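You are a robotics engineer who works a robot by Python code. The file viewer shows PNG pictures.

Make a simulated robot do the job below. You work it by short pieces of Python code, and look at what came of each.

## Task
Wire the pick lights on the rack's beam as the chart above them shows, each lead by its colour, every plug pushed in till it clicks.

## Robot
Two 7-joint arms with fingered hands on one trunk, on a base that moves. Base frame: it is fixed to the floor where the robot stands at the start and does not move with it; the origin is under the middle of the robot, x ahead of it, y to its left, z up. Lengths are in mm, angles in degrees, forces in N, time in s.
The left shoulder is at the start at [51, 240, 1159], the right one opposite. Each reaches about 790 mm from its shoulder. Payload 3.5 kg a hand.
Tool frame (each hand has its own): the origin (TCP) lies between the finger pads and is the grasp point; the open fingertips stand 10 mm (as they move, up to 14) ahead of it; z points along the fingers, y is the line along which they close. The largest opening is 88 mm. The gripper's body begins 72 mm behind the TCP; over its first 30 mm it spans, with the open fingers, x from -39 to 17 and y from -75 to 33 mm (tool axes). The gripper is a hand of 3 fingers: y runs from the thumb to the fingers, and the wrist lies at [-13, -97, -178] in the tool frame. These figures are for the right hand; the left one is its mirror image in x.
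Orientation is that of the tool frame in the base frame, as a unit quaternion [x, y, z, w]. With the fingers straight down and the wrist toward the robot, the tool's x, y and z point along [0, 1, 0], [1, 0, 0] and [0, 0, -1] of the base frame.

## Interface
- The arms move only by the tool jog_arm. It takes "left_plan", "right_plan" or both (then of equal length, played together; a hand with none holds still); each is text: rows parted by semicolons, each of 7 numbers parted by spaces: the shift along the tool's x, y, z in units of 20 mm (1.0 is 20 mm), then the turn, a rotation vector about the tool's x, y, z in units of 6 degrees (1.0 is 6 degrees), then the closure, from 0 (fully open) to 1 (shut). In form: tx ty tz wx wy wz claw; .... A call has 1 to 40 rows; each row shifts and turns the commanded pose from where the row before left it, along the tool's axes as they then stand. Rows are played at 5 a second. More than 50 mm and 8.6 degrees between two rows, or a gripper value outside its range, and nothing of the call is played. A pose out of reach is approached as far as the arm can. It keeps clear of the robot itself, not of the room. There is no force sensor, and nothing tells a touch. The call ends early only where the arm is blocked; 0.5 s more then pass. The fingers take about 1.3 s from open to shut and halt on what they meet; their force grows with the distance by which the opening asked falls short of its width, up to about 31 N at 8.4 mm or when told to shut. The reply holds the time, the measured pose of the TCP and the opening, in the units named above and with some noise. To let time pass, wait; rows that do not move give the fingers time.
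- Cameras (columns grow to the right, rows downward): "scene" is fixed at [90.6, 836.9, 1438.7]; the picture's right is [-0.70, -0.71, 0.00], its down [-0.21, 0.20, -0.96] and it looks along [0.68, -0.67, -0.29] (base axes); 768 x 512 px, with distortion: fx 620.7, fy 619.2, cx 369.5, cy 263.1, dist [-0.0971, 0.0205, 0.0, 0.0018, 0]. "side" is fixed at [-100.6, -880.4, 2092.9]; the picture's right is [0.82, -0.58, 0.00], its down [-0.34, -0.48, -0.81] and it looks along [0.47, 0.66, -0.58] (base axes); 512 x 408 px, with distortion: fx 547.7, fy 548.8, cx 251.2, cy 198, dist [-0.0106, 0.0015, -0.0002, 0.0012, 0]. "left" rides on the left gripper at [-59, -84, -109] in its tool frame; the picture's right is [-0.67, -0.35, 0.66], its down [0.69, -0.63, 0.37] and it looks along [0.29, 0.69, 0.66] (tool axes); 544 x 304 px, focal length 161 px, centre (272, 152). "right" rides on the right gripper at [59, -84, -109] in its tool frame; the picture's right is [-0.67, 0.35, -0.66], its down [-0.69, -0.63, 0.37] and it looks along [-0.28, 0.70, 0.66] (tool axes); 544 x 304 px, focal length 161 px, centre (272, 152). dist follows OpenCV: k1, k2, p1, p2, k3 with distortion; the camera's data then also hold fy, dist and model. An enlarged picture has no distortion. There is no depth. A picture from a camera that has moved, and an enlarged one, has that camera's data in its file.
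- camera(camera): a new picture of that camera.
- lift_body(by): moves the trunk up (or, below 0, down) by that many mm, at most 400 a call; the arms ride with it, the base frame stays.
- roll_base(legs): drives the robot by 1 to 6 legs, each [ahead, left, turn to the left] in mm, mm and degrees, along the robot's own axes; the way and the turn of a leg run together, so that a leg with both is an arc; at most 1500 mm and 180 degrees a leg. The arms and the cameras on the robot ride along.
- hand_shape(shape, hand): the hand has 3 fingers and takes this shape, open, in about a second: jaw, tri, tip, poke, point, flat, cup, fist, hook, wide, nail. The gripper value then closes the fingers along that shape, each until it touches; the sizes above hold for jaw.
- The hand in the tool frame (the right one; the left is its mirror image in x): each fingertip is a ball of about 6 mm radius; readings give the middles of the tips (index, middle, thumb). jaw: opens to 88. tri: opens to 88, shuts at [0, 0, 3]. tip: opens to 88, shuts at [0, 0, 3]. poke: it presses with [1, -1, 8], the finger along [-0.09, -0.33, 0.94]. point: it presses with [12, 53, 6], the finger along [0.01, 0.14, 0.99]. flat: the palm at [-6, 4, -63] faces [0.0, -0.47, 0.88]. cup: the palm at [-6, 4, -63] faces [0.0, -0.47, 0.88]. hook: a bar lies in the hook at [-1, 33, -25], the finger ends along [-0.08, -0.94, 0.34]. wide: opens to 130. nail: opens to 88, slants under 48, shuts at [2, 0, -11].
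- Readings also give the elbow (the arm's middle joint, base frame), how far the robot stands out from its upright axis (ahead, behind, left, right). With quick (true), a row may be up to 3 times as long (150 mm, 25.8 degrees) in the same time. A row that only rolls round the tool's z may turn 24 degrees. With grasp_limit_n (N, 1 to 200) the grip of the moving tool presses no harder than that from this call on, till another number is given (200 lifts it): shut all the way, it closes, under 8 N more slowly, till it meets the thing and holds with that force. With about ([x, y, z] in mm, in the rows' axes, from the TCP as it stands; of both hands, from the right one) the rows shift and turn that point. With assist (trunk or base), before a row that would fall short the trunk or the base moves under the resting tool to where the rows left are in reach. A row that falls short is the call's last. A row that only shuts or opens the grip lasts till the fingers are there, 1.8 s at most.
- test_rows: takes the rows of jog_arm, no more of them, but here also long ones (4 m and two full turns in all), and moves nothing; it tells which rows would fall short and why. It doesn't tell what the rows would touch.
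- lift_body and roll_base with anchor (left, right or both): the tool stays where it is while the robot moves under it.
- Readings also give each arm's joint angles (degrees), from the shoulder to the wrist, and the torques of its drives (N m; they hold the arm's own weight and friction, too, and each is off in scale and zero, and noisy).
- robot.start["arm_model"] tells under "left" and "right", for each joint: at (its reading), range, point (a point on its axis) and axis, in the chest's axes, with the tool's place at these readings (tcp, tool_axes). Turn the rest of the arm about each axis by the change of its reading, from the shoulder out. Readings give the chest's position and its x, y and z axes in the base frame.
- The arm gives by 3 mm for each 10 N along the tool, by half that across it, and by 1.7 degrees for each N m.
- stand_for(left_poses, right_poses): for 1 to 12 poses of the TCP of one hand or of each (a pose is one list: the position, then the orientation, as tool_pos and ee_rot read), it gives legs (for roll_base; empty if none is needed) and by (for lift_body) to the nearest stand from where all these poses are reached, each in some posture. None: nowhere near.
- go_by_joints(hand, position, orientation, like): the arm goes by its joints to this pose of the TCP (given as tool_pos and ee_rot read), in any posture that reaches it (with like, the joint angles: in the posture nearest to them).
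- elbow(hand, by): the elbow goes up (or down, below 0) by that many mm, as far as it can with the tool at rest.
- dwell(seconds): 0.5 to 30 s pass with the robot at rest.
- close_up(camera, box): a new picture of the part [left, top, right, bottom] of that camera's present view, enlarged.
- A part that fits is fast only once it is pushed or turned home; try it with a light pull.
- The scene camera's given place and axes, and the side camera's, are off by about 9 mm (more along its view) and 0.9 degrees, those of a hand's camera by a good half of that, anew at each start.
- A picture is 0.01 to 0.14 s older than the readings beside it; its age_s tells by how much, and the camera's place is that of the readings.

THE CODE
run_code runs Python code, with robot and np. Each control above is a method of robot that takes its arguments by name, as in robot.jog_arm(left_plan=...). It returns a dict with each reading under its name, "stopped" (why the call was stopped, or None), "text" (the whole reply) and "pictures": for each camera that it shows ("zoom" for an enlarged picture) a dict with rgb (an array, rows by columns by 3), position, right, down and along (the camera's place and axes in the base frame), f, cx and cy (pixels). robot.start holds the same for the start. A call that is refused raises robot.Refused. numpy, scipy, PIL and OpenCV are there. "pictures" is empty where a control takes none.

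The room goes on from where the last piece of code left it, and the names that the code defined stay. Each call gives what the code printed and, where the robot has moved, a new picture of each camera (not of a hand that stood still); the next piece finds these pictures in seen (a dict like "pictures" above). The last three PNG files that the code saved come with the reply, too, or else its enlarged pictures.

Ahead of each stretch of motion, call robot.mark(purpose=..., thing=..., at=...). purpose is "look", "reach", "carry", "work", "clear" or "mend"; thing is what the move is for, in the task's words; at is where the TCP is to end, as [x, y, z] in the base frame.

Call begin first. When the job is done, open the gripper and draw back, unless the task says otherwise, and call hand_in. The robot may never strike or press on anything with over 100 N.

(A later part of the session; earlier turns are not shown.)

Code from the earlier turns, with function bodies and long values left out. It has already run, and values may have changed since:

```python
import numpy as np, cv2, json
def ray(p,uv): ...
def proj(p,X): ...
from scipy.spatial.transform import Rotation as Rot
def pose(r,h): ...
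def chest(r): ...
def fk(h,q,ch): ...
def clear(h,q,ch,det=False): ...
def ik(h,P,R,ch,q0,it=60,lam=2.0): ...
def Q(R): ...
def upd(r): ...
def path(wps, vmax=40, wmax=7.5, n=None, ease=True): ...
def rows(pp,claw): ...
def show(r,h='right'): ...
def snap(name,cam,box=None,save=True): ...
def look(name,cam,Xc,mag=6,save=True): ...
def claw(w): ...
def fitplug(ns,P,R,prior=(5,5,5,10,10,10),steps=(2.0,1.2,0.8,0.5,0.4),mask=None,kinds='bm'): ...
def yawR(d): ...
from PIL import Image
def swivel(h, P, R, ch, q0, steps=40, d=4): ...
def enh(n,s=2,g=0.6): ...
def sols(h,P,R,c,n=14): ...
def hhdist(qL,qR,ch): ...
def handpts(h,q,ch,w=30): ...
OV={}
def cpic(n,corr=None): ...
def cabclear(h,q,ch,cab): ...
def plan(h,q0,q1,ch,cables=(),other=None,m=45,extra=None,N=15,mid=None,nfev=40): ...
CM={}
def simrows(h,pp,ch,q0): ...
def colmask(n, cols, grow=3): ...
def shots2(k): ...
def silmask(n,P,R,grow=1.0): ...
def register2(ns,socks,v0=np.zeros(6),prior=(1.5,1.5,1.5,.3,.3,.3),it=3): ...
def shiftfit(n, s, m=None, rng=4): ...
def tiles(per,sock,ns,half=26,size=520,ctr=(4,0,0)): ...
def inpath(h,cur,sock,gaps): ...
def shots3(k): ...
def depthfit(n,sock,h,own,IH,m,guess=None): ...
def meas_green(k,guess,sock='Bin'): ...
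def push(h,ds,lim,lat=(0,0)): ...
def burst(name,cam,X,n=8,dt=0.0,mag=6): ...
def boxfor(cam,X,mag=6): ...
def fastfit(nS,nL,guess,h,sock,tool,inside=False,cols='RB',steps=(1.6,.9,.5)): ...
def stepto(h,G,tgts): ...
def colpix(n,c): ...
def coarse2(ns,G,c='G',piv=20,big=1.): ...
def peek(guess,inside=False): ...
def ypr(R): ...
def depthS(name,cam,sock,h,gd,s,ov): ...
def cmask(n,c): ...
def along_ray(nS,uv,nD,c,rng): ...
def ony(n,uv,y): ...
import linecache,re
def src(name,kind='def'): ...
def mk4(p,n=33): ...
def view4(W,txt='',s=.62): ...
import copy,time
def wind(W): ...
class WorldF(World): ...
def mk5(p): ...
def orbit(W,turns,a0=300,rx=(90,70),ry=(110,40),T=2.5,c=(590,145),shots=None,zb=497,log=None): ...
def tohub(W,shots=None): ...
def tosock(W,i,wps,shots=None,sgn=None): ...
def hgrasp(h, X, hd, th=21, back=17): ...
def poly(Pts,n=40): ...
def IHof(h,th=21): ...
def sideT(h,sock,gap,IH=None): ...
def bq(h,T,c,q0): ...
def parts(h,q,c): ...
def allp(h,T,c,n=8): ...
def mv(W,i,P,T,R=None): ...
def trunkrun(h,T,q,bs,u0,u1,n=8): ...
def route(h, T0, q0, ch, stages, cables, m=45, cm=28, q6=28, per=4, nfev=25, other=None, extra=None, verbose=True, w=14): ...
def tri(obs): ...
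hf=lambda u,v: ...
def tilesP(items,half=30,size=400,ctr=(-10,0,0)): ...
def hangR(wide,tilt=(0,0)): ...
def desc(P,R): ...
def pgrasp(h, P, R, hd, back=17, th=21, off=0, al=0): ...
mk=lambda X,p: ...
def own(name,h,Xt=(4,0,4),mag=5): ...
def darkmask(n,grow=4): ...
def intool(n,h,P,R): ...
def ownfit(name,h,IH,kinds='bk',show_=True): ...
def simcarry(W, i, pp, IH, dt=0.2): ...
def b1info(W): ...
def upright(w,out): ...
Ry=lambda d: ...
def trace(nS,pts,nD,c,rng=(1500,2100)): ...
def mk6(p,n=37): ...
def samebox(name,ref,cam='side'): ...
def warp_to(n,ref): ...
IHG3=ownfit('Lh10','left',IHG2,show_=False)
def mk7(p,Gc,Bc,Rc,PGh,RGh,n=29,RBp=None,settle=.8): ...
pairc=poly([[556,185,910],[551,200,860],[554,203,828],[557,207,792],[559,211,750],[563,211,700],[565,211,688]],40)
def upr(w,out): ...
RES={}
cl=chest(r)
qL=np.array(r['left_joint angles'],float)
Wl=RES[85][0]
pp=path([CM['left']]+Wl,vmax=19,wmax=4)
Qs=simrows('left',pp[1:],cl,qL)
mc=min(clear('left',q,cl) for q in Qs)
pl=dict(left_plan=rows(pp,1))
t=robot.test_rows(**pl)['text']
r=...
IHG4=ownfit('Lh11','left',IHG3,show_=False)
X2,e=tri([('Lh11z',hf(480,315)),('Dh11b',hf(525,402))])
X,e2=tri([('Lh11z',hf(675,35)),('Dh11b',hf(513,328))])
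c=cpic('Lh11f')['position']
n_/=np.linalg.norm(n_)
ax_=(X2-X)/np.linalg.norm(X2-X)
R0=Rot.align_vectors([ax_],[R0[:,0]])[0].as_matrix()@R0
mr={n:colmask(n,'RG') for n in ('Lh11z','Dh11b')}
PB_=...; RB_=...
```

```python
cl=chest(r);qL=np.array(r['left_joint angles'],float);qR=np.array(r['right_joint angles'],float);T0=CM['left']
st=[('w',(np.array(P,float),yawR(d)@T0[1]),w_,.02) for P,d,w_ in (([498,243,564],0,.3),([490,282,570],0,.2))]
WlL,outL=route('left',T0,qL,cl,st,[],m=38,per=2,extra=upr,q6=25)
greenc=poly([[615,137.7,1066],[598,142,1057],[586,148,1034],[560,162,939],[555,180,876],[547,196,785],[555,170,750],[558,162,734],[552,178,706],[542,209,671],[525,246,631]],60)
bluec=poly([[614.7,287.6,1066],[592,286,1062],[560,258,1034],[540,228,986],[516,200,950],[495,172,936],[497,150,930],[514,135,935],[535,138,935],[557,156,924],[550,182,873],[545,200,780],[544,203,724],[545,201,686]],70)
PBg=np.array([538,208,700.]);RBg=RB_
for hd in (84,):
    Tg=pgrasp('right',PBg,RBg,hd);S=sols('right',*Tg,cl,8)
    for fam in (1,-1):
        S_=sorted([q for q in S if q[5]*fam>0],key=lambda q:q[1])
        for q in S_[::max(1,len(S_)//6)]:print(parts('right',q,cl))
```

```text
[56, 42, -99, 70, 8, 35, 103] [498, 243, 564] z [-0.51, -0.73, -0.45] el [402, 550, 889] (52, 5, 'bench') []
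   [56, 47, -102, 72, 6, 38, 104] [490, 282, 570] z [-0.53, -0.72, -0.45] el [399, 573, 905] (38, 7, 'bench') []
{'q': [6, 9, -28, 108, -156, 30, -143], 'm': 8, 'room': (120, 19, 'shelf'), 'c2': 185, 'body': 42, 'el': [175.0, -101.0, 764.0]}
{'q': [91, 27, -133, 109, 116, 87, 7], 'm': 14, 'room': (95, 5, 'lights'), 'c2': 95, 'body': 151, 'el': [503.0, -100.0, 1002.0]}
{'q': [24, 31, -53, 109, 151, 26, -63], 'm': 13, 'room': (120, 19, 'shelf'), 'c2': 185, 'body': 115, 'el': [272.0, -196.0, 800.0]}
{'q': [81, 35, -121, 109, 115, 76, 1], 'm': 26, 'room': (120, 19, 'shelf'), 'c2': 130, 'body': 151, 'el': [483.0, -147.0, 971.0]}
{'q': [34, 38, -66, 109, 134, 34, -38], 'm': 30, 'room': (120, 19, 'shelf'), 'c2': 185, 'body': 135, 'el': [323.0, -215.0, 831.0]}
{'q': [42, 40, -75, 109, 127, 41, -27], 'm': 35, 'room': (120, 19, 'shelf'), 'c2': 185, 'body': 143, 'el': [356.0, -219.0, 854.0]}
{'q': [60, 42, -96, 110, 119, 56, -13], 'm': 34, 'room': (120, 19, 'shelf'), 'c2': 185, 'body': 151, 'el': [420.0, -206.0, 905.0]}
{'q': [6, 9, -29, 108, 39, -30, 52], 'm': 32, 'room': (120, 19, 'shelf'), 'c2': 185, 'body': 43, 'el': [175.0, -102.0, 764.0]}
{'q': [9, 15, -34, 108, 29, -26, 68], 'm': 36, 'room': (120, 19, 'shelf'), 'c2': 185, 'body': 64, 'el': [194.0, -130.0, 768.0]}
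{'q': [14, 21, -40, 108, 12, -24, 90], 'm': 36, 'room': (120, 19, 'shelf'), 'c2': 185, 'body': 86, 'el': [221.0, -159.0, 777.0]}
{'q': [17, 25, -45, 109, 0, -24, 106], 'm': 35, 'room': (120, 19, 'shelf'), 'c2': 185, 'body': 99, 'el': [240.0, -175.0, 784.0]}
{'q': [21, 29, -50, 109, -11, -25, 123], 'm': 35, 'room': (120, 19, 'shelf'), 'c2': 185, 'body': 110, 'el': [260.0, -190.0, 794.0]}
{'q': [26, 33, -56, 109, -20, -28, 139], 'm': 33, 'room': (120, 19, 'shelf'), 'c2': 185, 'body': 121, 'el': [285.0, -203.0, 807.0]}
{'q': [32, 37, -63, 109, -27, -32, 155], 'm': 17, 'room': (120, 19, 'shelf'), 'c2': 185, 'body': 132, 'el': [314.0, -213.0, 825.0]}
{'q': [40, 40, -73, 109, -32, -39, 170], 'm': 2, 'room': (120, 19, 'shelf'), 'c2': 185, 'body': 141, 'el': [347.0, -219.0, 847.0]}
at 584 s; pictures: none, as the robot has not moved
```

```python
Tp=pgrasp('right',PBg,RBg,84,off=85);Tp=(Tp[0]+[0,0,4],Tp[1]);Tg=pgrasp('right',PBg,RBg,84)
qp,ok=ik('right',*Tp,cl,[42,40,-72,109,127,41,-27]);print(qR,qp.round(),ok)
qLe=outL[-1][1];oth=lambda c:handpts('left',qL,c,14)
Qp=plan('right',qR,qp,cl,[greenc,bluec],qL,N=13);st=[('w',fk('right',Qp[k],cl)[:2],.004,.01) for k in (3,6,9)]+[('w',Tp,None,None),('w',Tg,None,None)]
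t0=time.time();WlR,outR=route('right',CM['right'],qR,cl,st,[greenc[:36],bluec[:55]],m=45,cm=35,per=4,q6=30,other=oth);print(time.time()-t0)
```

```text
[ 26.7  44.6 -28.  105.8  -2.6  60.1  33.8] [ 34.  54. -68. 116. 121.  31. -17.] True
   [27, 45, -33, 101, -3, 63, 38] [568, 66, 928] z [0.19, 0.98, 0.09] el [298, -260, 852] (110, 19, 'lights') [82, 69]
   [29, 45, -37, 95, -4, 66, 42] [571, 70, 892] z [0.12, 0.99, 0.05] el [304, -258, 853] (111, 12, 'shelf') [85, 70]
   [27, 42, -40, 89, -4, 75, 44] [557, 62, 858] z [0.06, 0.99, 0.15] el [293, -246, 838] (116, 14, 'shelf') [102, 89]
   [25, 39, -43, 82, -5, 85, 46] [543, 54, 824] z [0.02, 0.97, 0.26] el [285, -232, 825] (130, 14, 'shelf') [121, 117]
   [34, 44, -52, 77, -30, 101, 44] [489, 57, 794] z [-0.36, 0.93, -0.02] el [325, -246, 854] (108, 12, 'shelf') [132, 126]
   [43, 48, -61, 80, -50, 106, 43] [435, 60, 765] z [-0.62, 0.7, -0.36] el [361, -250, 882] (84, 12, 'shelf') [153, 143]
   [26, 50, -52, 94, -18, 55, 77] [482, 91, 744] z [-0.28, 0.93, -0.24] el [284, -275, 860] (157, 19, 'shelf') [103, 108]
   [12, 39, -40, 115, 10, -16, 100] [528, 121, 724] z [0.12, 0.92, -0.38] el [216, -243, 817] (129, 19, 'shelf') [88, 101]
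   [14, 31, -41, 112, 8, -20, 100] [532, 163, 721] z [0.12, 0.92, -0.38] el [224, -207, 796] (124, 19, 'shelf') [63, 82]
   [16, 24, -43, 108, 5, -23, 99] [537, 206, 718] z [0.12, 0.92, -0.38] el [231, -168, 781] (120, 19, 'shelf') [49, 65]
37.39788198471069
at 584 s; pictures: none, as the robot has not moved
```

```python
def jpath(q0,q1,bump,N=25):
    u=np.linspace(0,1,N)[:,None];return q0+(q1-q0)*u+np.sin(np.pi*u)*np.array(bump)
for qe,bump in ((qp,[0,0,0,0,0,10,0]),(qp,[0,0,0,-10,0,25,0]),(ik('right',*Tp,cl,[55,50,-90,112,115,50,-10])[0],[0,0,0,0,0,10,0])):
    Qj=jpath(qR,qe,bump);pp=[fk('right',q,cl)[:2] for q in Qj];Qs=simrows('right',pp,cl,qR);print('to',qe.round())
    for k in range(0,25,4):print('  ',pp[k][0].round().astype(int).tolist(),'z',pp[k][1][:,2].round(2).tolist(),Qs[k].round().astype(int).tolist(),clear('right',Qs[k],cl,True),round(cabclear('right',Qs[k],cl,greenc)),round(cabclear('right',Qs[k],cl,bluec)))
```

```text
to [ 34.  54. -68. 116. 121.  31. -17.]
   [565, 64, 966] z [0.25, 0.96, 0.13] [27, 45, -28, 106, -3, 60, 34] (92, 19, 'lights') 79 66
   [574, 59, 974] z [0.28, 0.92, 0.26] [24, 39, -26, 107, 7, 55, 37] (84, 19, 'lights') 82 72
   [594, 55, 958] z [0.38, 0.88, 0.29] [20, 34, -25, 109, 18, 45, 39] (87, 19, 'lights') 87 78
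   [612, 61, 916] z [0.47, 0.86, 0.19] [16, 29, -24, 110, 29, 30, 41] (116, 19, 'lights') 94 84
   [612, 78, 854] z [0.48, 0.88, -0.01] [11, 25, -22, 111, 38, 11, 42] (121, 19, 'shelf') 96 97
   [584, 101, 784] z [0.35, 0.91, -0.23] [6, 23, -23, 113, 44, -9, 47] (97, 19, 'shelf') 57 84
   [528, 121, 724] z [0.12, 0.92, -0.38] [4, 27, -27, 115, 50, -24, 54] (129, 19, 'shelf') 31 70
to [ 34.  54. -68. 116. 121.  31. -17.]
   [565, 64, 966] z [0.25, 0.96, 0.13] [27, 45, -28, 106, -3, 60, 34] (92, 19, 'lights') 79 66
   [588, 32, 965] z [0.3, 0.9, 0.32] [23, 39, -25, 102, 7, 62, 37] (84, 19, 'lights') 109 99
   [624, 0, 941] z [0.47, 0.79, 0.39] [19, 32, -22, 100, 20, 55, 38] (100, 19, 'lights') 148 138
   [652, -13, 892] z [0.63, 0.72, 0.28] [15, 27, -18, 100, 32, 40, 37] (89, 19, 'post') 178 154
   [656, 8, 827] z [0.67, 0.74, 0.03] [10, 20, -15, 103, 44, 18, 33] (78, 19, 'shelf') 172 147
   [616, 60, 763] z [0.49, 0.84, -0.24] [5, 15, -14, 108, 51, -10, 35] (69, 19, 'shelf') 93 131
   [528, 121, 724] z [0.12, 0.92, -0.38] [1, 21, -22, 114, 58, -30, 43] (129, 19, 'shelf') 31 70
to [ 52.  57. -91. 116. 110.  46.  -4.]
   [565, 64, 966] z [0.25, 0.96, 0.13] [27, 45, -28, 106, -3, 60, 34] (92, 19, 'lights') 79 66
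   [560, 76, 979] z [0.18, 0.94, 0.27] [26, 40, -30, 107, 5, 58, 39] (88, 19, 'lights') 65 53
   [570, 85, 970] z [0.21, 0.92, 0.34] [24, 35, -31, 109, 15, 50, 44] (88, 19, 'lights') 54 44
   [584, 99, 934] z [0.28, 0.92, 0.28] [20, 32, -31, 110, 26, 37, 47] (110, 19, 'lights') 47 35
   [588, 116, 875] z [0.32, 0.94, 0.1] [16, 30, -31, 111, 36, 19, 48] (141, 19, 'shelf') 48 50
   [570, 126, 800] z [0.27, 0.95, -0.14] [10, 28, -29, 113, 43, -2, 51] (110, 19, 'shelf') 47 56
   [528, 121, 724] z [0.12, 0.92, -0.38] [5, 29, -29, 115, 46, -22, 58] (129, 19, 'shelf') 31 70
at 584 s; pictures: none, as the robot has not moved
```

```python
pp=path([CM['left']]+WlL,vmax=14,wmax=4);Qs=simrows('left',pp[1:],cl,qL);mc=min(clear('left',q,cl) for q in Qs);print(len(pp)-1,mc,Qs[:,5].min())
pl=dict(left_plan=rows(pp,1));t=robot.test_rows(**pl)['text']
if 'fall short' not in t and mc>25:
    robot.mark(purpose='mend',thing='green lead, to unwind it from the blue lead',at=pp[-1][0].round().tolist())
    r=robot.jog_arm(**pl);show(r,'left');CM['left']=pp[-1];print(r['left_fingertips'])
else:print('not moved',t[:300])
look('Dh12','side',[520,220,710],5,save=False);OV['Dh12']=OV['Da5'];Image.fromarray(enh('Dh12',2,.8)).save('o2.png')
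```

```text
7 37.94907300865121 34.80105725491546
t 586.0 stopped None | left [489.  284.7 570.7] open 7.3 q [56.4, 47.9, -101.7, 73.4, 6.3, 38.1, 103.3] elbow [396.5, 576.3, 908.2] clear (35, 7, 'bench')
[[-5.5, 9.0, 4.7], [9.3, 10.2, 3.3], [-0.7, -11.0, 2.3]]
at 586 s; pictures: scene, left, side, o2.png
```

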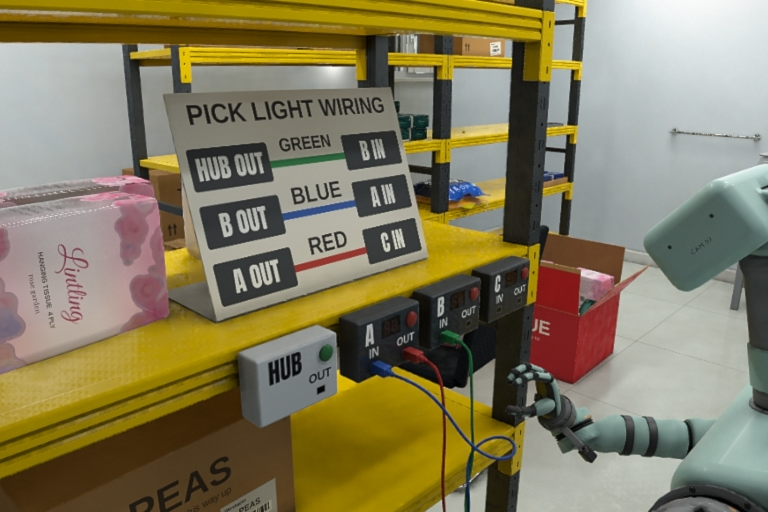

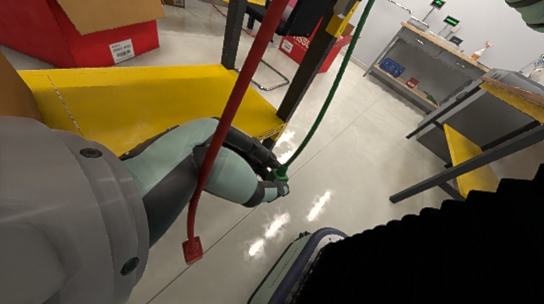

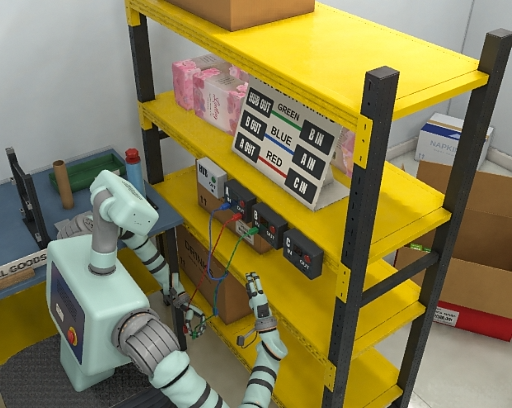

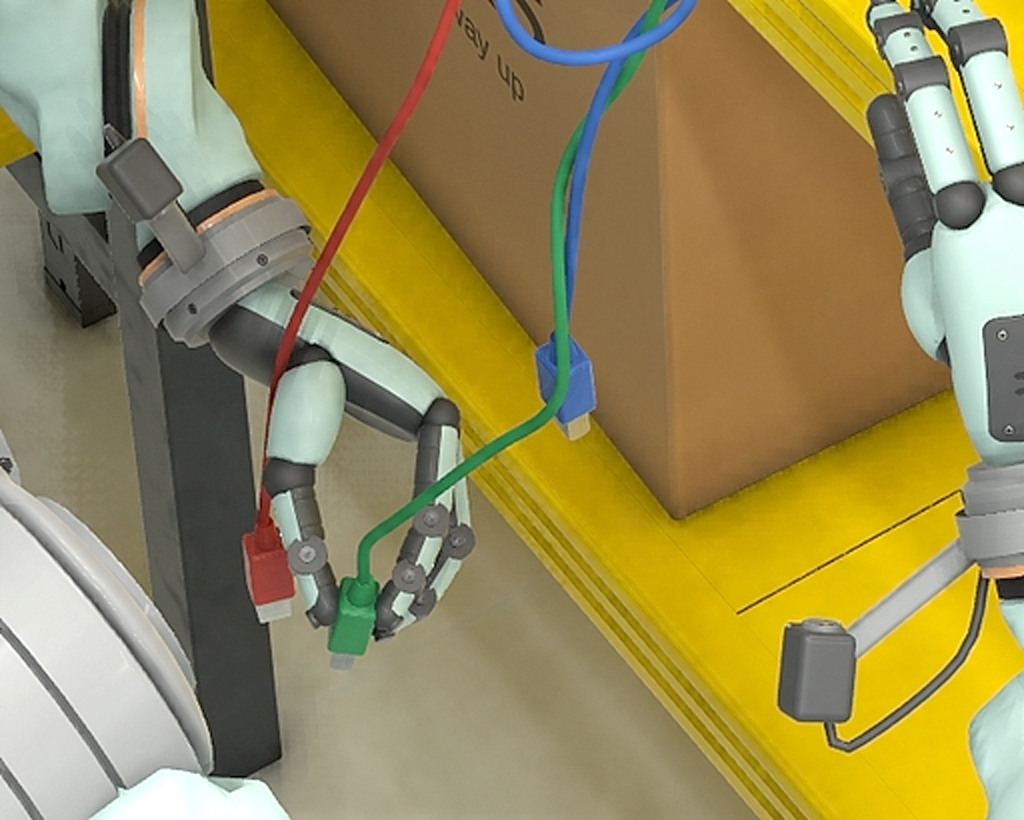

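```python
snap('Lh12f','left',save=False);snap('Rh12f','right',save=False);look('Dh12b','side',[540,200,720],6,save=False);OV['Dh12b']=OV['Da5']
print('green');trace('Dh12',[(365,550),(400,517),(450,480),(500,445),(540,420),(558,398),(563,350),(558,270),(562,190)],'Lh12f','G')
mr=colmask('Dh12b','RG');P2,R2_,info,_=fitplug(['Dh12b'],PB_,RB_,prior=(4,4,4,10,8,8),steps=(5,3,2,1.2,.8,.5),kinds='bmk',mask=lambda X,p:mr(*proj(p,X)));print(info,desc(P2,R2_))
print('green R');trace('Dh12',[(655,10),(625,80),(580,135),(562,190)],'Rh12f','G')
Image.fromarray(tilesP([('Dh12b',P2,R2_),('Dh12b',PB_,RB_)],60,size=600)).save('o1.png')
```

```text
green
   (365, 550) [[490.0, 274.0, 609.0]]
   (400, 517) [[496.0, 259.0, 636.0]]
   (450, 480) [[507.0, 241.0, 664.0]]
   (500, 445) [[518.0, 226.0, 688.0]]
   (540, 420) [[528.0, 214.0, 704.0]]
   (558, 398) []
   (563, 350) []
   (558, 270) []
   (562, 190) []
{'Dh12b': (52, 0.31)} front [547.9, 202.3, 700.5] axis [-0.1, -0.044, -0.994] wide 58.7
green R
   (655, 10) [[554.0, 175.0, 907.0]]
   (625, 80) [[549.0, 187.0, 871.0]]
   (580, 135) []
   (562, 190) []
at 587 s; pictures: o1.png
```

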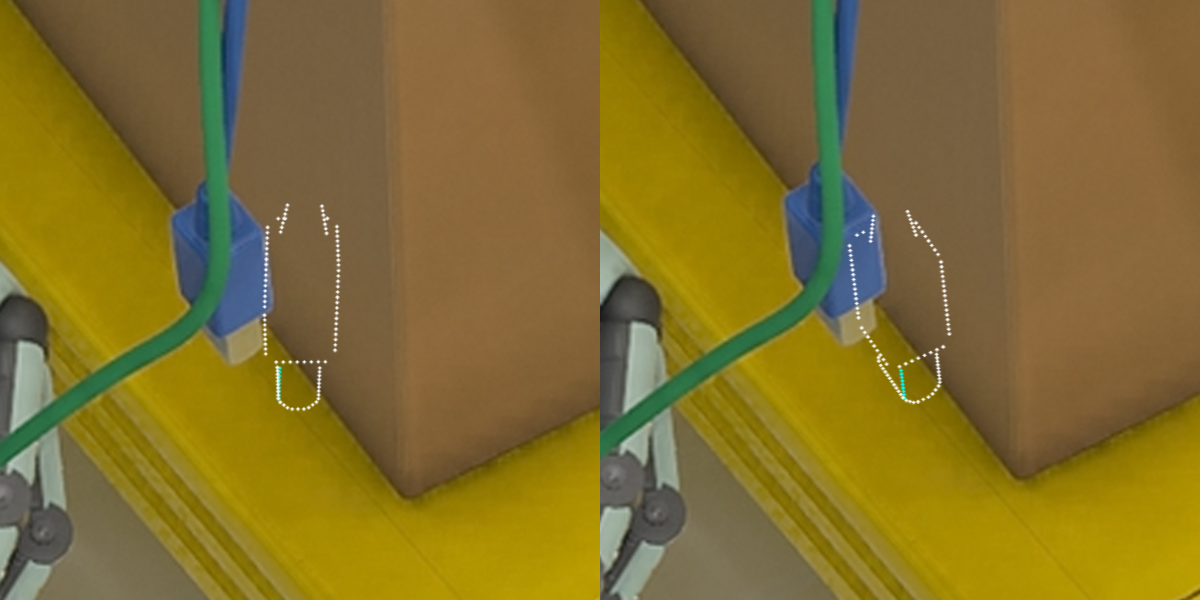

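```python
cl=chest(r);qL=np.array(r['left_joint angles'],float);T0=CM['left']
def keephd(w,out):
    z=w[-1][1][:,2];return list(upr(w,out))+[max(0,np.degrees(np.arctan2(z[1],z[0]))+118)/3]
for P in ([428,300,632],[415,290,645]):
    st=[('w',((np.array(P)+T0[0])/2-[0,0,5],T0[1]),.05,.02),('w',(np.array(P,float),T0[1]),.15,.015)]
    WlL,outL=route('left',T0,qL,cl,st,[],m=38,per=2,extra=keephd,q6=25);print((WlL[-1][1]@IHG4[1][:,0]).round(2),np.linalg.norm(WlL[-1][0]+[0,0,18]-[547,200,800]))
```

```text
[61, 51, -107, 81, 3, 39, 105] [459, 291, 596] z [-0.63, -0.65, -0.43] el [407, 587, 933] (40, 8, 'bench') []
   [64, 56, -110, 89, 0, 42, 106] [428, 300, 632] z [-0.7, -0.62, -0.36] el [407, 604, 957] (39, 8, 'bench') []
[-0.18  0.16 -0.97] 216.00581793577422
   [60, 52, -106, 82, 3, 39, 105] [453, 286, 603] z [-0.63, -0.66, -0.41] el [405, 590, 932] (39, 8, 'bench') []
   [63, 57, -109, 92, 1, 43, 106] [415, 290, 645] z [-0.71, -0.64, -0.31] el [402, 608, 956] (39, 8, 'bench') []
[-0.2   0.11 -0.97] 210.45016037227234
at 587 s; pictures: none, as the robot has not moved
```

```python
P=[423,302,633];st=[('w',((np.array(P)+T0[0])/2-[0,0,5],T0[1]),.05,.02),('w',(np.array(P,float),T0[1]),.15,.015)]
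WlL,outL=route('left',T0,qL,cl,st,[],m=38,per=2,extra=keephd,q6=25,verbose=False)
pp=path([CM['left']]+WlL,vmax=16,wmax=4);Qs=simrows('left',pp[1:],cl,qL);mc=min(clear('left',q,cl) for q in Qs);print(len(pp)-1,mc,Qs[:,5].min())
pl=dict(left_plan=rows(pp,1));t=robot.test_rows(**pl)['text']
if 'fall short' not in t and mc>25:
    robot.mark(purpose='carry',thing='green plug, to draw its lead off the blue plug',at=pp[-1][0].round().tolist())
    r=robot.jog_arm(**pl);show(r,'left');CM['left']=pp[-1];print(r['left_fingertips'])
else:print('not moved',t[:300])
look('Dh13','side',[490,240,720],5,save=False);OV['Dh13']=OV['Da5'];Image.fromarray(enh('Dh13',2,.8)).save('o2.png')
```

```text
8 37.56348341596993 37.99251476461866
t 589.3 stopped None | left [422.9 304.9 631.6] open 7.3 q [64.5, 57.7, -111.2, 90.5, -0.6, 42.1, 106.8] elbow [404.5, 606.5, 963.3] clear (37, 9, 'bench')
[[-5.5, 9.0, 4.7], [9.3, 10.2, 3.3], [-0.7, -11.0, 2.3]]
at 590 s; pictures: scene, left, side, o2.png
```

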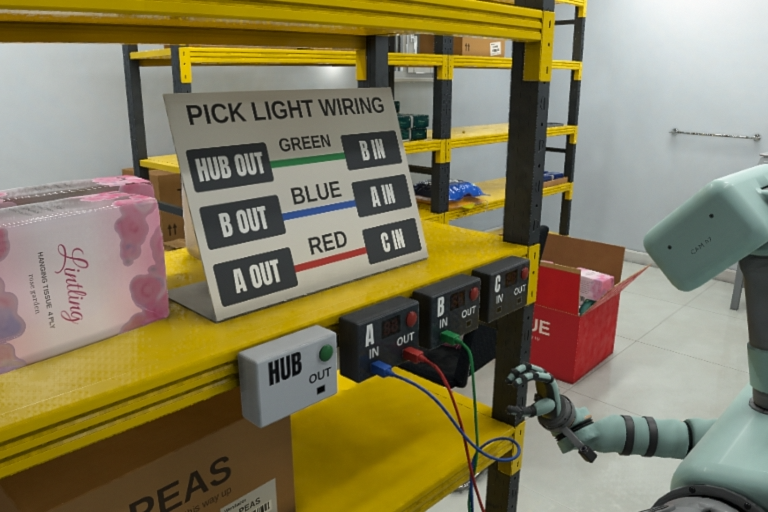

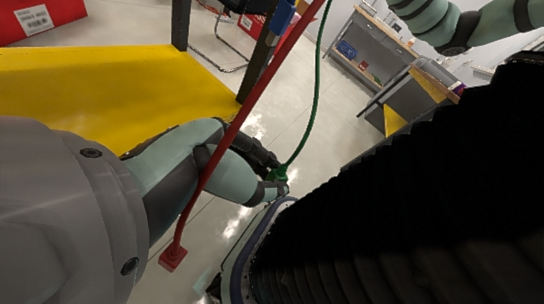

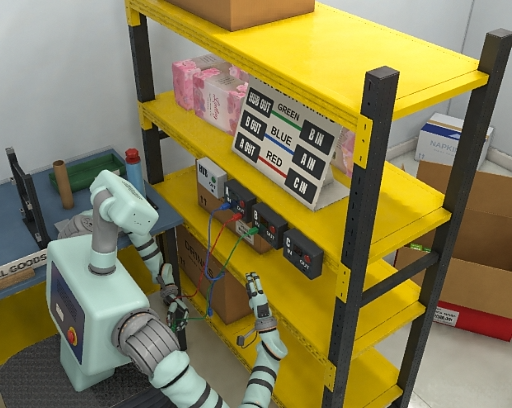

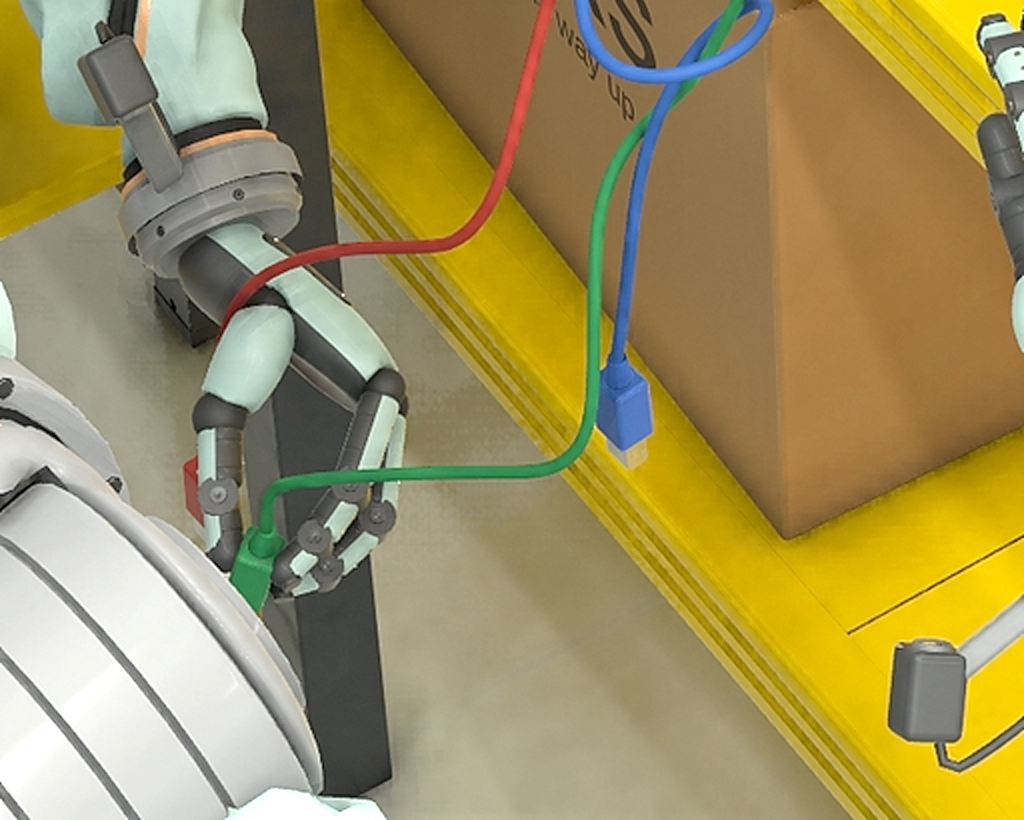

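```python
snap('Lh13f','left',save=False);snap('Lh13z','left',[230,0,366,76],save=False);look('Dh13b','side',[520,215,730],6,save=False);OV['Dh13b']=OV['Da5']
print('green');trace('Dh13',[(275,490),(330,478),(420,473),(500,472),(555,465),(583,435),(592,380),(594,300),(598,220),(620,160)],'Lh13f','G')
print('red');trace('Dh13',[(235,305),(290,262),(360,247),(440,243),(480,220),(510,150)],'Lh13f','R')
Image.fromarray(enh('Lh13z',2,.7)).save('o1.png');Image.fromarray(enh('Dh13b',2,.8)).save('o2.png')
```

```text
green
   (275, 490) [[427.0, 294.0, 672.0]]
   (330, 478) [[437.0, 272.0, 692.0]]
   (420, 473) [[456.0, 243.0, 708.0]]
   (500, 472) [[474.0, 220.0, 718.0]]
   (555, 465) [[486.0, 204.0, 729.0]]
   (583, 435) [[493.0, 198.0, 743.0]]
   (592, 380) []
   (594, 300) []
   (598, 220) []
   (620, 160) []
red
   (235, 305) [[454.0, 370.0, 679.0]]
   (290, 262) [[462.0, 338.0, 723.0]]
   (360, 247) [[482.0, 325.0, 730.0]]
   (440, 243) [[508.0, 316.0, 723.0]]
   (480, 220) []
   (510, 150) [[568.0, 374.0, 685.0]]
at 590 s; pictures: o1.png, o2.png
```

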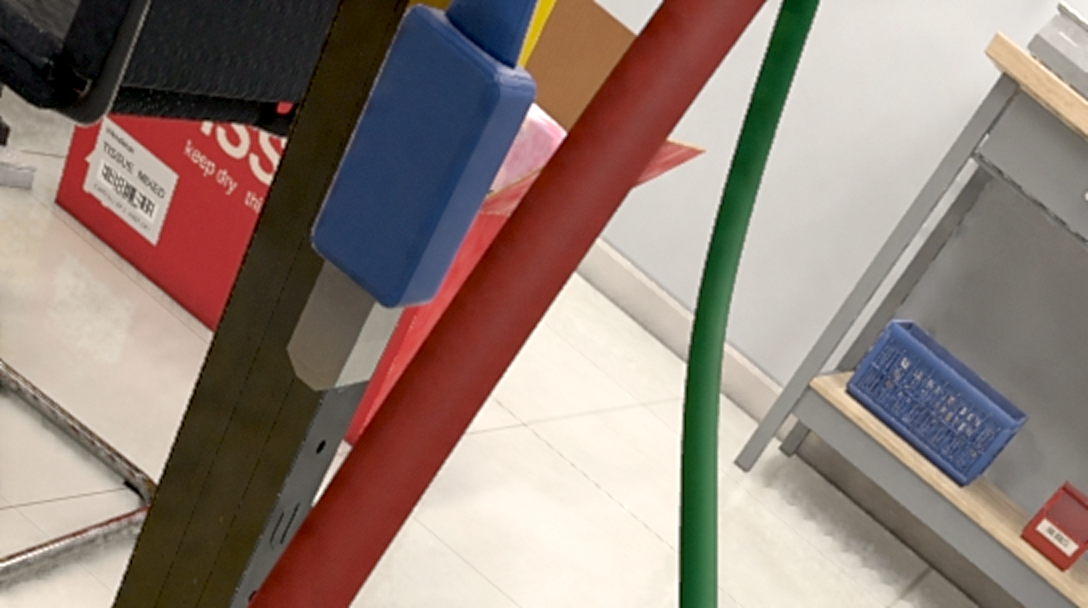

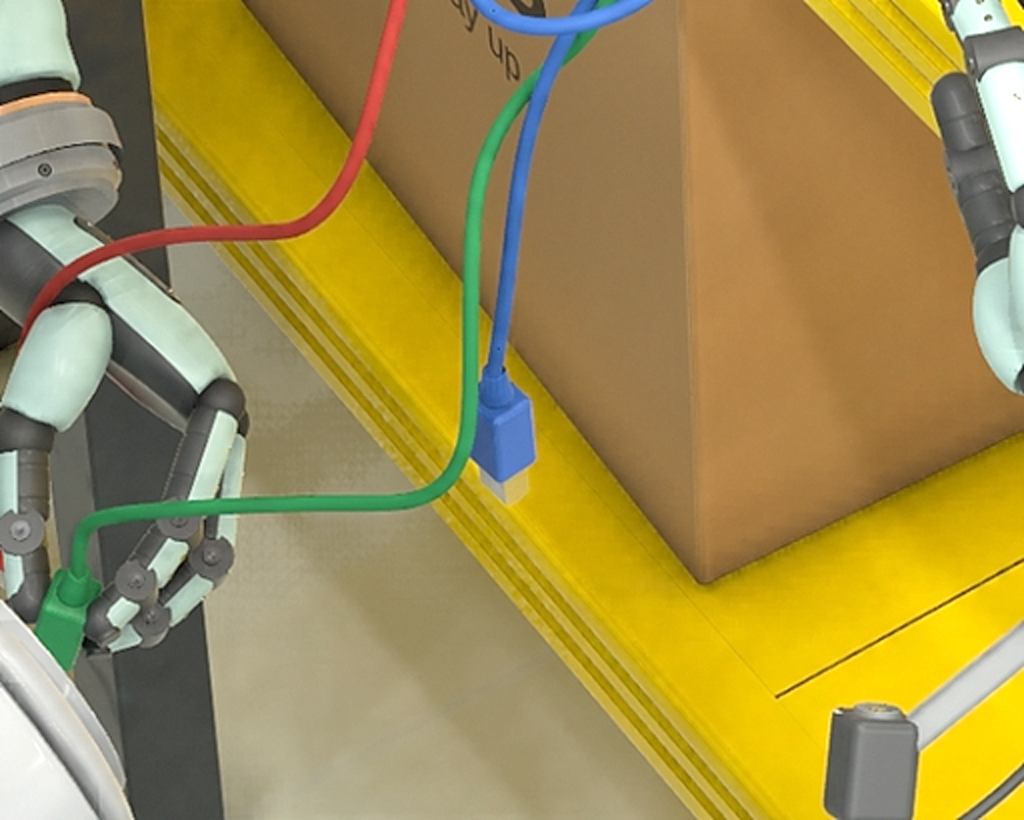

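```python
X2,e=tri([('Lh13z',hf(372,270)),('Dh13b',hf(504,465))]);X,e2=tri([('Lh13z',hf(478,45)),('Dh13b',hf(498,395))]);print('B1 front',X2,e,'back',X,e2)
R0=hangR(92);mr={n:colmask(n,'RG') for n in ('Lh13z','Dh13b')}
for ns in (['Dh13b'],['Lh13z'],['Lh13z','Dh13b']):
    PB_,RB_,info,_=fitplug(ns,X2,R0,prior=(3,3,3,20,8,8),steps=(3,2,1.2,.8,.5),kinds='bmk',mask=lambda X,p:mr['Lh13z' if p['position'][2]<1500 else 'Dh13b'](*proj(p,X)));print(info,desc(PB_,RB_))
Image.fromarray(tilesP([('Lh13z',PB_,RB_),('Dh13b',PB_,RB_)],40,size=500)).save('o1.png')
greenc=poly([[615,137.7,1066],[598,142,1057],[586,148,1034],[560,162,939],[552,178,890],[540,198,845],[522,205,825],[506,203,790],[497,199,760],[493,198,743],[486,204,729],[474,220,718],[456,243,708],[437,272,692],[427,294,672]],70)
for X in greenc[30:50:4]:print(X.round(),(proj(cpic('Dh13b'),X)*2).round(),end='; ')
Tg=pgrasp('right',PB_,RB_,90);print(((greenc[36:56:2]-Tg[0])@Tg[1]).round().tolist())
```

```text
B1 front [519.88 218.61 706.92] [1.4, 1.4] back [519.44 220.15 732.48] [0.4, 0.4]
{'Dh13b': (78, 0.13)} front [518.6, 219.0, 708.1] axis [0.01, 0.008, -1.0] wide 97.0
{'Lh13z': (71, 0.04)} front [520.7, 219.7, 707.3] axis [0.022, -0.006, -1.0] wide 94.3
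{'Lh13z': (60, 0.04), 'Dh13b': (77, 0.19)} front [520.0, 220.1, 707.4] axis [0.021, -0.009, -1.0] wide 87.3
[550. 186. 870.] [642.  57.]; [540. 198. 845.] [592. 115.]; [521. 205. 824.] [520. 185.]; [509. 204. 798.] [486. 278.]; [500. 200. 770.] [468. 373.]; [[96.0, 15.0, -53.0], [87.0, 5.0, -48.0], [76.0, -3.0, -43.0], [62.0, -9.0, -40.0], [49.0, -13.0, -36.0], [35.0, -18.0, -33.0], [22.0, -22.0, -30.0], [8.0, -26.0, -25.0], [-1.0, -32.0, -16.0], [-5.0, -40.0, -5.0]]
at 590 s; pictures: o1.png
```

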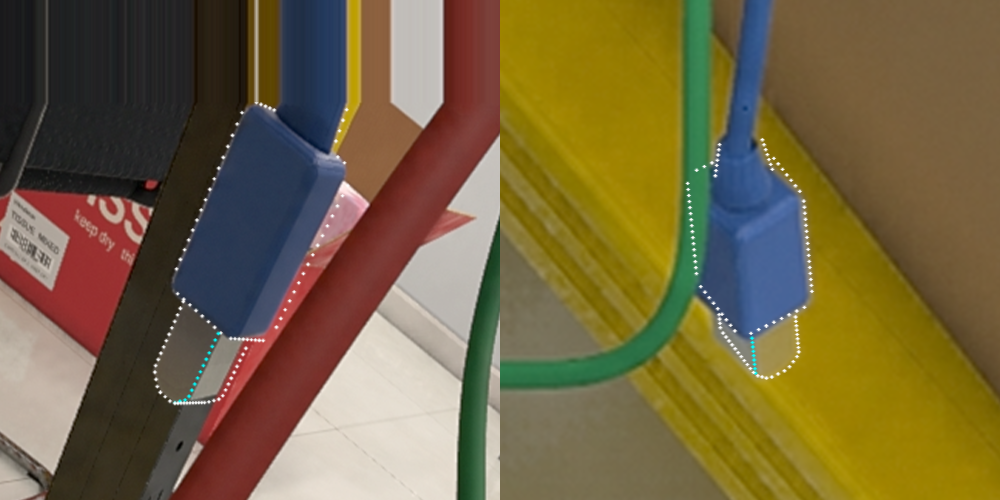

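```python
PB_,RB_=np.array([520,219.5,707.5]),hangR(95,(0,-1))
bluec=poly([[614.7,287.6,1066],[592,286,1062],[560,258,1034],[538,228,986],[512,200,950],[490,172,936],[492,150,930],[510,137,935],[531,141,935],[551,162,924],[543,190,873],[525,212,790],[519.5,220,733],[520,219.5,694]],70)
qR=np.array(r['right_joint angles'],float);qL=np.array(r['left_joint angles'],float)
Tp=pgrasp('right',PB_,RB_,95,off=48,al=7);Tp=(Tp[0]+Tp[1][:,1]*2,Tp[1]);Tg=pgrasp('right',PB_,RB_,95,al=2);print(Tp[0],Tp[1][:,2],Tg[1][:,2])
S=sorted([q for q in swivel('right',*Tp,cl,[60,45,-96,110,119,50,-13],10,10) if q[5]>0],key=lambda q:-q[2])
for qe in S[::2]:
    Qj=jpath(qR,qe,0,21);Qg=simrows('right',path([Tp,Tg],n=6),cl,qe)
    print(qe.round().astype(int).tolist(),'el',fk('right',qe,cl)[2][3].round().astype(int).tolist(),'room',round(min(clear('right',q,cl) for q in Qj)),'cab',[round(min(cabclear('right',q,cl,cb) for q in Qj[:-1])) for cb in (greenc,bluec)],'hh',round(min(hhdist(qL,q,cl) for q in Qj)),'minq6',Qj[:,5].min().round(),'grasp',Qg[-1].round().astype(int).tolist())
```

```text
[532.2  170.23 725.79] [-0.19  0.91 -0.36] [-0.11  0.93 -0.36]
[39, 48, -64, 106, 156, 3, -37] el [341, -254, 872] room 62 cab [42, 48] hh 201 minq6 3.0 grasp [38, 40, -66, 108, 151, 17, -43]
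[40, 48, -65, 106, 142, 4, -23] el [344, -255, 874] room 67 cab [41, 47] hh 201 minq6 4.0 grasp [42, 42, -71, 108, 139, 20, -29]
[41, 49, -67, 106, 128, 4, -9] el [348, -255, 878] room 73 cab [39, 46] hh 201 minq6 4.0 grasp [47, 43, -77, 108, 130, 24, -18]
[43, 49, -69, 106, 114, 7, 5] el [356, -256, 885] room 79 cab [37, 44] hh 201 minq6 7.0 grasp [53, 44, -84, 108, 123, 29, -10]
[48, 51, -76, 106, 103, 12, 17] el [373, -256, 901] room 83 cab [33, 41] hh 201 minq6 12.0 grasp [56, 44, -88, 108, 120, 32, -5]
[57, 52, -88, 106, 98, 22, 23] el [402, -251, 928] room 84 cab [25, 30] hh 201 minq6 22.0 grasp [61, 44, -94, 108, 117, 36, -1]
[67, 51, -101, 106, 96, 32, 26] el [432, -237, 957] room 86 cab [-4, 3] hh 201 minq6 32.0 grasp [68, 43, -102, 108, 113, 43, 5]
[77, 48, -114, 106, 95, 43, 28] el [459, -214, 985] room 88 cab [-12, -7] hh 196 minq6 43.0 grasp [76, 41, -112, 108, 111, 52, 10]
[86, 43, -127, 106, 95, 55, 29] el [483, -182, 1012] room 90 cab [-17, -14] hh 187 minq6 55.0 grasp [84, 36, -123, 108, 109, 61, 14]
[94, 36, -138, 105, 96, 67, 31] el [502, -140, 1034] room 91 cab [-16, -16] hh 171 minq6 60.0 grasp [92, 30, -133, 107, 108, 72, 19]
[98, 31, -145, 105, 96, 75, 32] el [510, -110, 1046] room 81 cab [-16, -18] hh 158 minq6 60.0 grasp [97, 25, -139, 107, 108, 78, 21]
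at 590 s; pictures: none, as the robot has not moved
```

```python
for off,al in ((105,0),(105,-8),(125,-5)):
  Tq=pgrasp('right',PB_,RB_,95,off=off,al=al);Tq=(Tq[0]+[0,0,6],Tq[1]);print(off,al,Tq[0].round(),Tq[1][:,2].round(2))
  S=sorted([q for q in swivel('right',*Tq,cl,[68,55,-100,106,100,35,20],8,10) if q[5]>22],key=lambda q:-q[2])
  for qe in S[:8:2]:
    Qj=jpath(qR,qe,0,21);Qg=simrows('right',path([Tq,Tp,Tg],vmax=10),cl,qe)
    print('  ',qe.round().astype(int).tolist(),'el',fk('right',qe,cl)[2][3].round().astype(int).tolist(),'room',round(min(clear('right',q,cl) for q in Qj)),'cab',[round(min(cabclear('right',q,cl,cb) for q in Qj)) for cb in (greenc,bluec)],'minq6',Qg[:,5].min().round(),'grasp',Qg[-1].round().astype(int).tolist())
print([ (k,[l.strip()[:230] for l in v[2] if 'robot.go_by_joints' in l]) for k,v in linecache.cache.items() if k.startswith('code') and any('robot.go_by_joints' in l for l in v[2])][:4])
```

```text
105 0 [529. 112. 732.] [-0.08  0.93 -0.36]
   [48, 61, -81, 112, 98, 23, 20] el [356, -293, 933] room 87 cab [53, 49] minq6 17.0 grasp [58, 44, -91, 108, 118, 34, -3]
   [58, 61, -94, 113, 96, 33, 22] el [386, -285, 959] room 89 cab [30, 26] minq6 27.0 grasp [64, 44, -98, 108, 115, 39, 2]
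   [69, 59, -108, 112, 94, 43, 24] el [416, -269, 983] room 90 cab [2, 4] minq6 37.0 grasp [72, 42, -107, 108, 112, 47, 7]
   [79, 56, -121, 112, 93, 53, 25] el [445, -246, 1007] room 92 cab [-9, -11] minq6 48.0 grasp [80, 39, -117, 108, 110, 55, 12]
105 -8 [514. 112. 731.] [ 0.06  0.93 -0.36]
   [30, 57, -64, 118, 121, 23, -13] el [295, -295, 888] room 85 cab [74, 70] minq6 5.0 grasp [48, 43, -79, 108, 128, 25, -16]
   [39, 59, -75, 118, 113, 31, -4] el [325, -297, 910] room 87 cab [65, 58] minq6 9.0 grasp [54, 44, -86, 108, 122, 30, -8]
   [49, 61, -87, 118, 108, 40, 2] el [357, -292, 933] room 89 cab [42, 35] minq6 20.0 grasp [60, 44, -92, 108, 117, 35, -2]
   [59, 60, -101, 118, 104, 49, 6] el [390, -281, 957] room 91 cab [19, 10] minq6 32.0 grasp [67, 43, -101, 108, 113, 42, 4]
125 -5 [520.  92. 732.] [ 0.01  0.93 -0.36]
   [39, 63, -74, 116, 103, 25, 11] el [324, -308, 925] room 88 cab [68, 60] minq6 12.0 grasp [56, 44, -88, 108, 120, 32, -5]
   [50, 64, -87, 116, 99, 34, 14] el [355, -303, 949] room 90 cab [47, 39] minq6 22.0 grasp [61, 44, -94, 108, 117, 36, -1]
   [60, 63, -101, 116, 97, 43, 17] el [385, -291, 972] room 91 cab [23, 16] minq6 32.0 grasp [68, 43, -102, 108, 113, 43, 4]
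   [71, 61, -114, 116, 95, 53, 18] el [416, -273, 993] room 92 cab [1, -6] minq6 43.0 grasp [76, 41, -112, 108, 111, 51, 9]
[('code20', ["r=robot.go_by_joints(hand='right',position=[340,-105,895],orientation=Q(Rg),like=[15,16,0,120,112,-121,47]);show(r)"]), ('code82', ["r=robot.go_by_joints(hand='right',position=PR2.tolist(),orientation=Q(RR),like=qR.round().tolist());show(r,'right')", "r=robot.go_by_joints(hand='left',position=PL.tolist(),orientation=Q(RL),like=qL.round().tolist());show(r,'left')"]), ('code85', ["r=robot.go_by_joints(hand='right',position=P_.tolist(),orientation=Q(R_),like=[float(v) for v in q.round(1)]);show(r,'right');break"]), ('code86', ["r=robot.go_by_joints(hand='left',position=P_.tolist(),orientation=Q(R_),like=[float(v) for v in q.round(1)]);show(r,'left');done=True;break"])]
at 590 s; pictures: none, as the robot has not moved
```

```python
Tq=pgrasp('right',PB_,RB_,95,off=140,al=-5);Tq=(Tq[0]+[0,0,6],Tq[1])
qe,ok=ik('right',*Tq,cl,[56,66,-95,116,95,38,17]);Qj=jpath(qR,qe,0,21);Qg=simrows('right',path([Tq,Tp,Tg],vmax=10),cl,qe)
cb_=[round(min(cabclear('right',q,cl,cb) for q in Qj)) for cb in (greenc,bluec)];print(qe.round(),ok,round(min(clear('right',q,cl) for q in Qj)),cb_,Qg[:,5].min(),Qg[-1].round())
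if ok and min(cb_)>28 and Qg[:,5].min()>22:
    robot.mark(purpose='reach',thing='free plug of the blue lead',at=Tq[0].round().tolist())
    r=robot.go_by_joints(hand='right',position=Tq[0].round(2).tolist(),orientation=Q(Tq[1]),like=[float(v) for v in qe.round(1)]);show(r,'right');show(r,'left');CM['right']=Tq;print(chest(r)[0]-cl[0],pose(r,'right')[0]-Tq[0])
    look('Rb1','right',PB_+[0,0,15],5,save=False);Image.fromarray(enh('Rb1',2,.8)).save('o1.png')
```

```text
[ 55.  66. -95. 116.  94.  39.  20.] True 91 [37, 29] 28.07780611723327 [ 65.  44. -98. 108. 115.  40.   2.]
t 592.1 stopped None | right [519.2  76.4 731.8] open 31.0 q [53.0, 66.6, -92.2, 116.6, 94.9, 36.8, 19.0] elbow [355.0, -310.6, 966.1] clear (131, 19, 'shelf')
t 592.1 stopped None | left [423.  304.8 631.6] open 7.3 q [64.5, 57.7, -111.1, 90.5, -0.6, 42.1, 106.8] elbow [404.5, 606.5, 963.3] clear (37, 9, 'bench')
[0.  0.1 0. ] [-0.48 -0.3   0.23]
at 592 s; pictures: scene, right, side, o1.png
```

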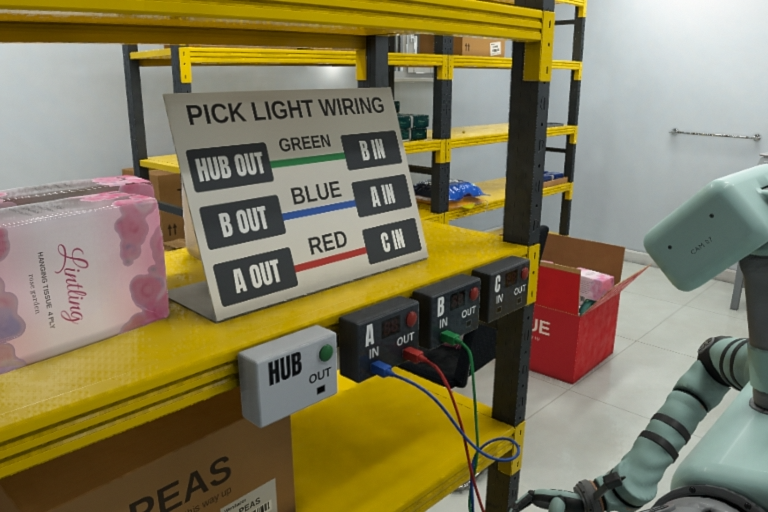

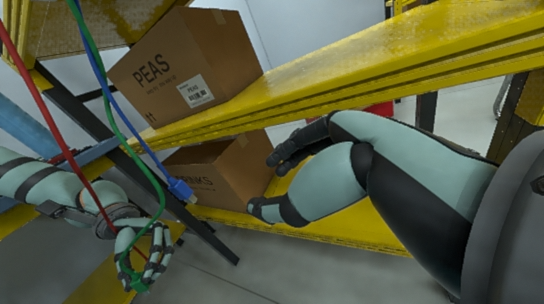

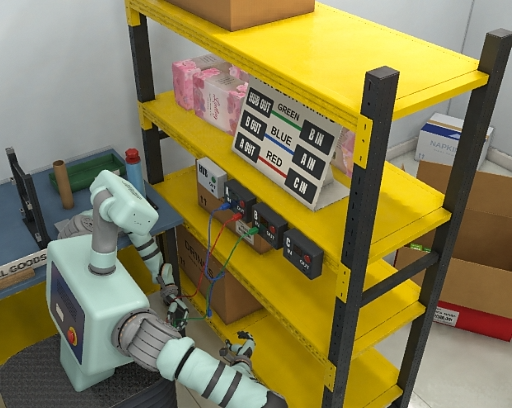

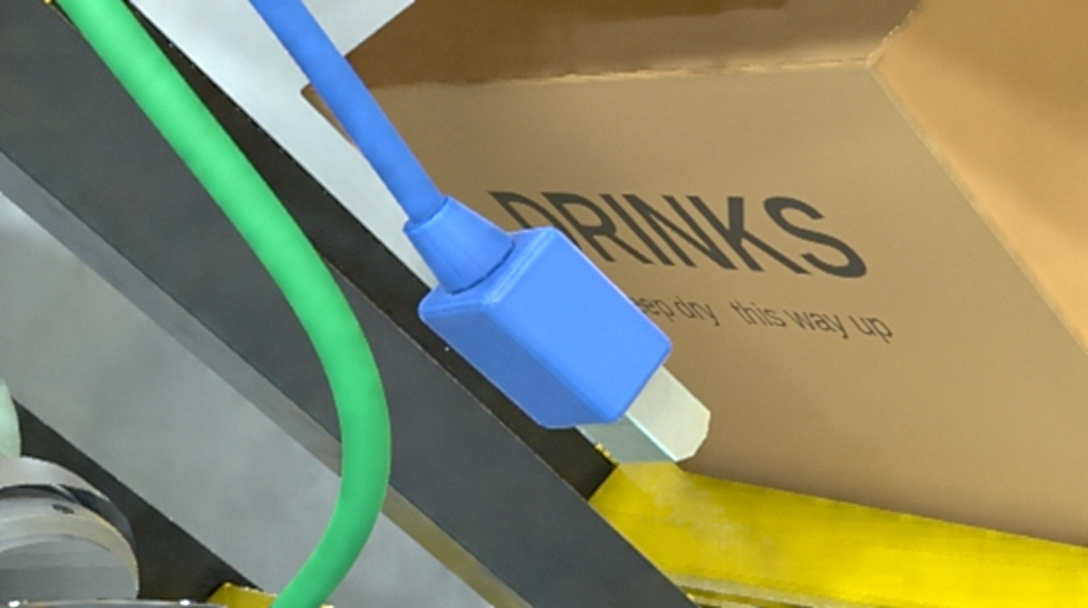

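```python
P_,R_,info,_=fitplug(['Rb1'],PB_,RB_,prior=(4,4,4,10,6,6),steps=(3,2,1.2,.8,.5,.3),kinds='bmk');print(info,desc(P_,R_))
P2,R2_,info,_=fitplug(['Rb1','Lh13z'],P_,R_,prior=(4,4,4,.5,.5,.5),steps=(2,1.2,.8),kinds='bmk');print(info,desc(P2,R2_))
snap('Rb1f','right',save=False);print([along_ray('Rb1',np.array(hf(*u)),'Lh13f','G',(100,400)) for u in ((330,320),(365,430),(340,550))])
cl=chest(r);qR=np.array(r['right_joint angles'],float);Pm=(P_+P2)/2
Tp=pgrasp('right',Pm,R_,95,off=26,al=5);Tp=(Tp[0]+Tp[1][:,1]*2,Tp[1]);Tm=pgrasp('right',Pm,R_,95,off=60,al=5);Tm=(Tm[0]+Tm[1][:,1]*1,Tm[1])
pp=path([CM['right'],Tm,Tp],vmax=18,wmax=4);Qs=simrows('right',pp[1:],cl,qR);print(len(pp)-1,Qs[:,5].min(),Qs[-1].round(),((greenc[44:56:2]-Tp[0])@Tp[1]).round().tolist())
pl=dict(right_plan=rows(pp,np.linspace(claw(31),claw(25),len(pp))[1:]));t=robot.test_rows(**pl)['text']
if 'fall short' not in t and Qs[:,5].min()>18:
    robot.mark(purpose='reach',thing='free plug of the blue lead',at=Tp[0].round().tolist())
    r=robot.jog_arm(**pl);show(r,'right');CM['right']=pp[-1];print(r['right_fingertips'],(pose(r,'right')[0]-Tp[0]).round(1))
    look('Rb2','right',Pm-R_[:,0]*14,5,save=False);look('Lb2','left',Pm,4,save=False);Image.fromarray(enh('Rb2',2,.8)).save('o1.png');Image.fromarray(enh('Lb2',2,.8)).save('o2.png')
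else:print('not moved',t[:300])
```

```text
{'Rb1': (110, 0.07)} front [518.6, 219.4, 706.8] axis [0.021, 0.019, -1.0] wide 99.5
{'Rb1': (110, 0.08), 'Lh13z': (59, 0.24)} front [518.5, 219.2, 706.9] axis [0.021, 0.021, -1.0] wide 99.4
[[[496.0, 196.0, 749.0]], [[491.0, 198.0, 736.0]], [[483.0, 208.0, 724.0]]]
9 23.728122102844228 [ 61.  48. -92. 104.  94.  24.  27.] [[62.0, -18.0, -6.0], [49.0, -23.0, -1.0], [35.0, -28.0, 2.0], [22.0, -31.0, 8.0], [13.0, -36.0, 18.0], [10.0, -41.0, 31.0]]
t 594.2 stopped None | right [527.9 190.7 724.1] open 23.9 q [61.5, 48.7, -92.7, 104.8, 95.9, 24.7, 25.5] elbow [418.1, -233.6, 929.2] clear (111, 19, 'shelf')
[[4.5, 17.5, 3.2], [-9.3, 19.1, 3.9], [-0.7, -18.8, 2.7]] [ 0.6 -0.8 -0.5]
at 594 s; pictures: scene, right, side, o1.png, o2.png
```

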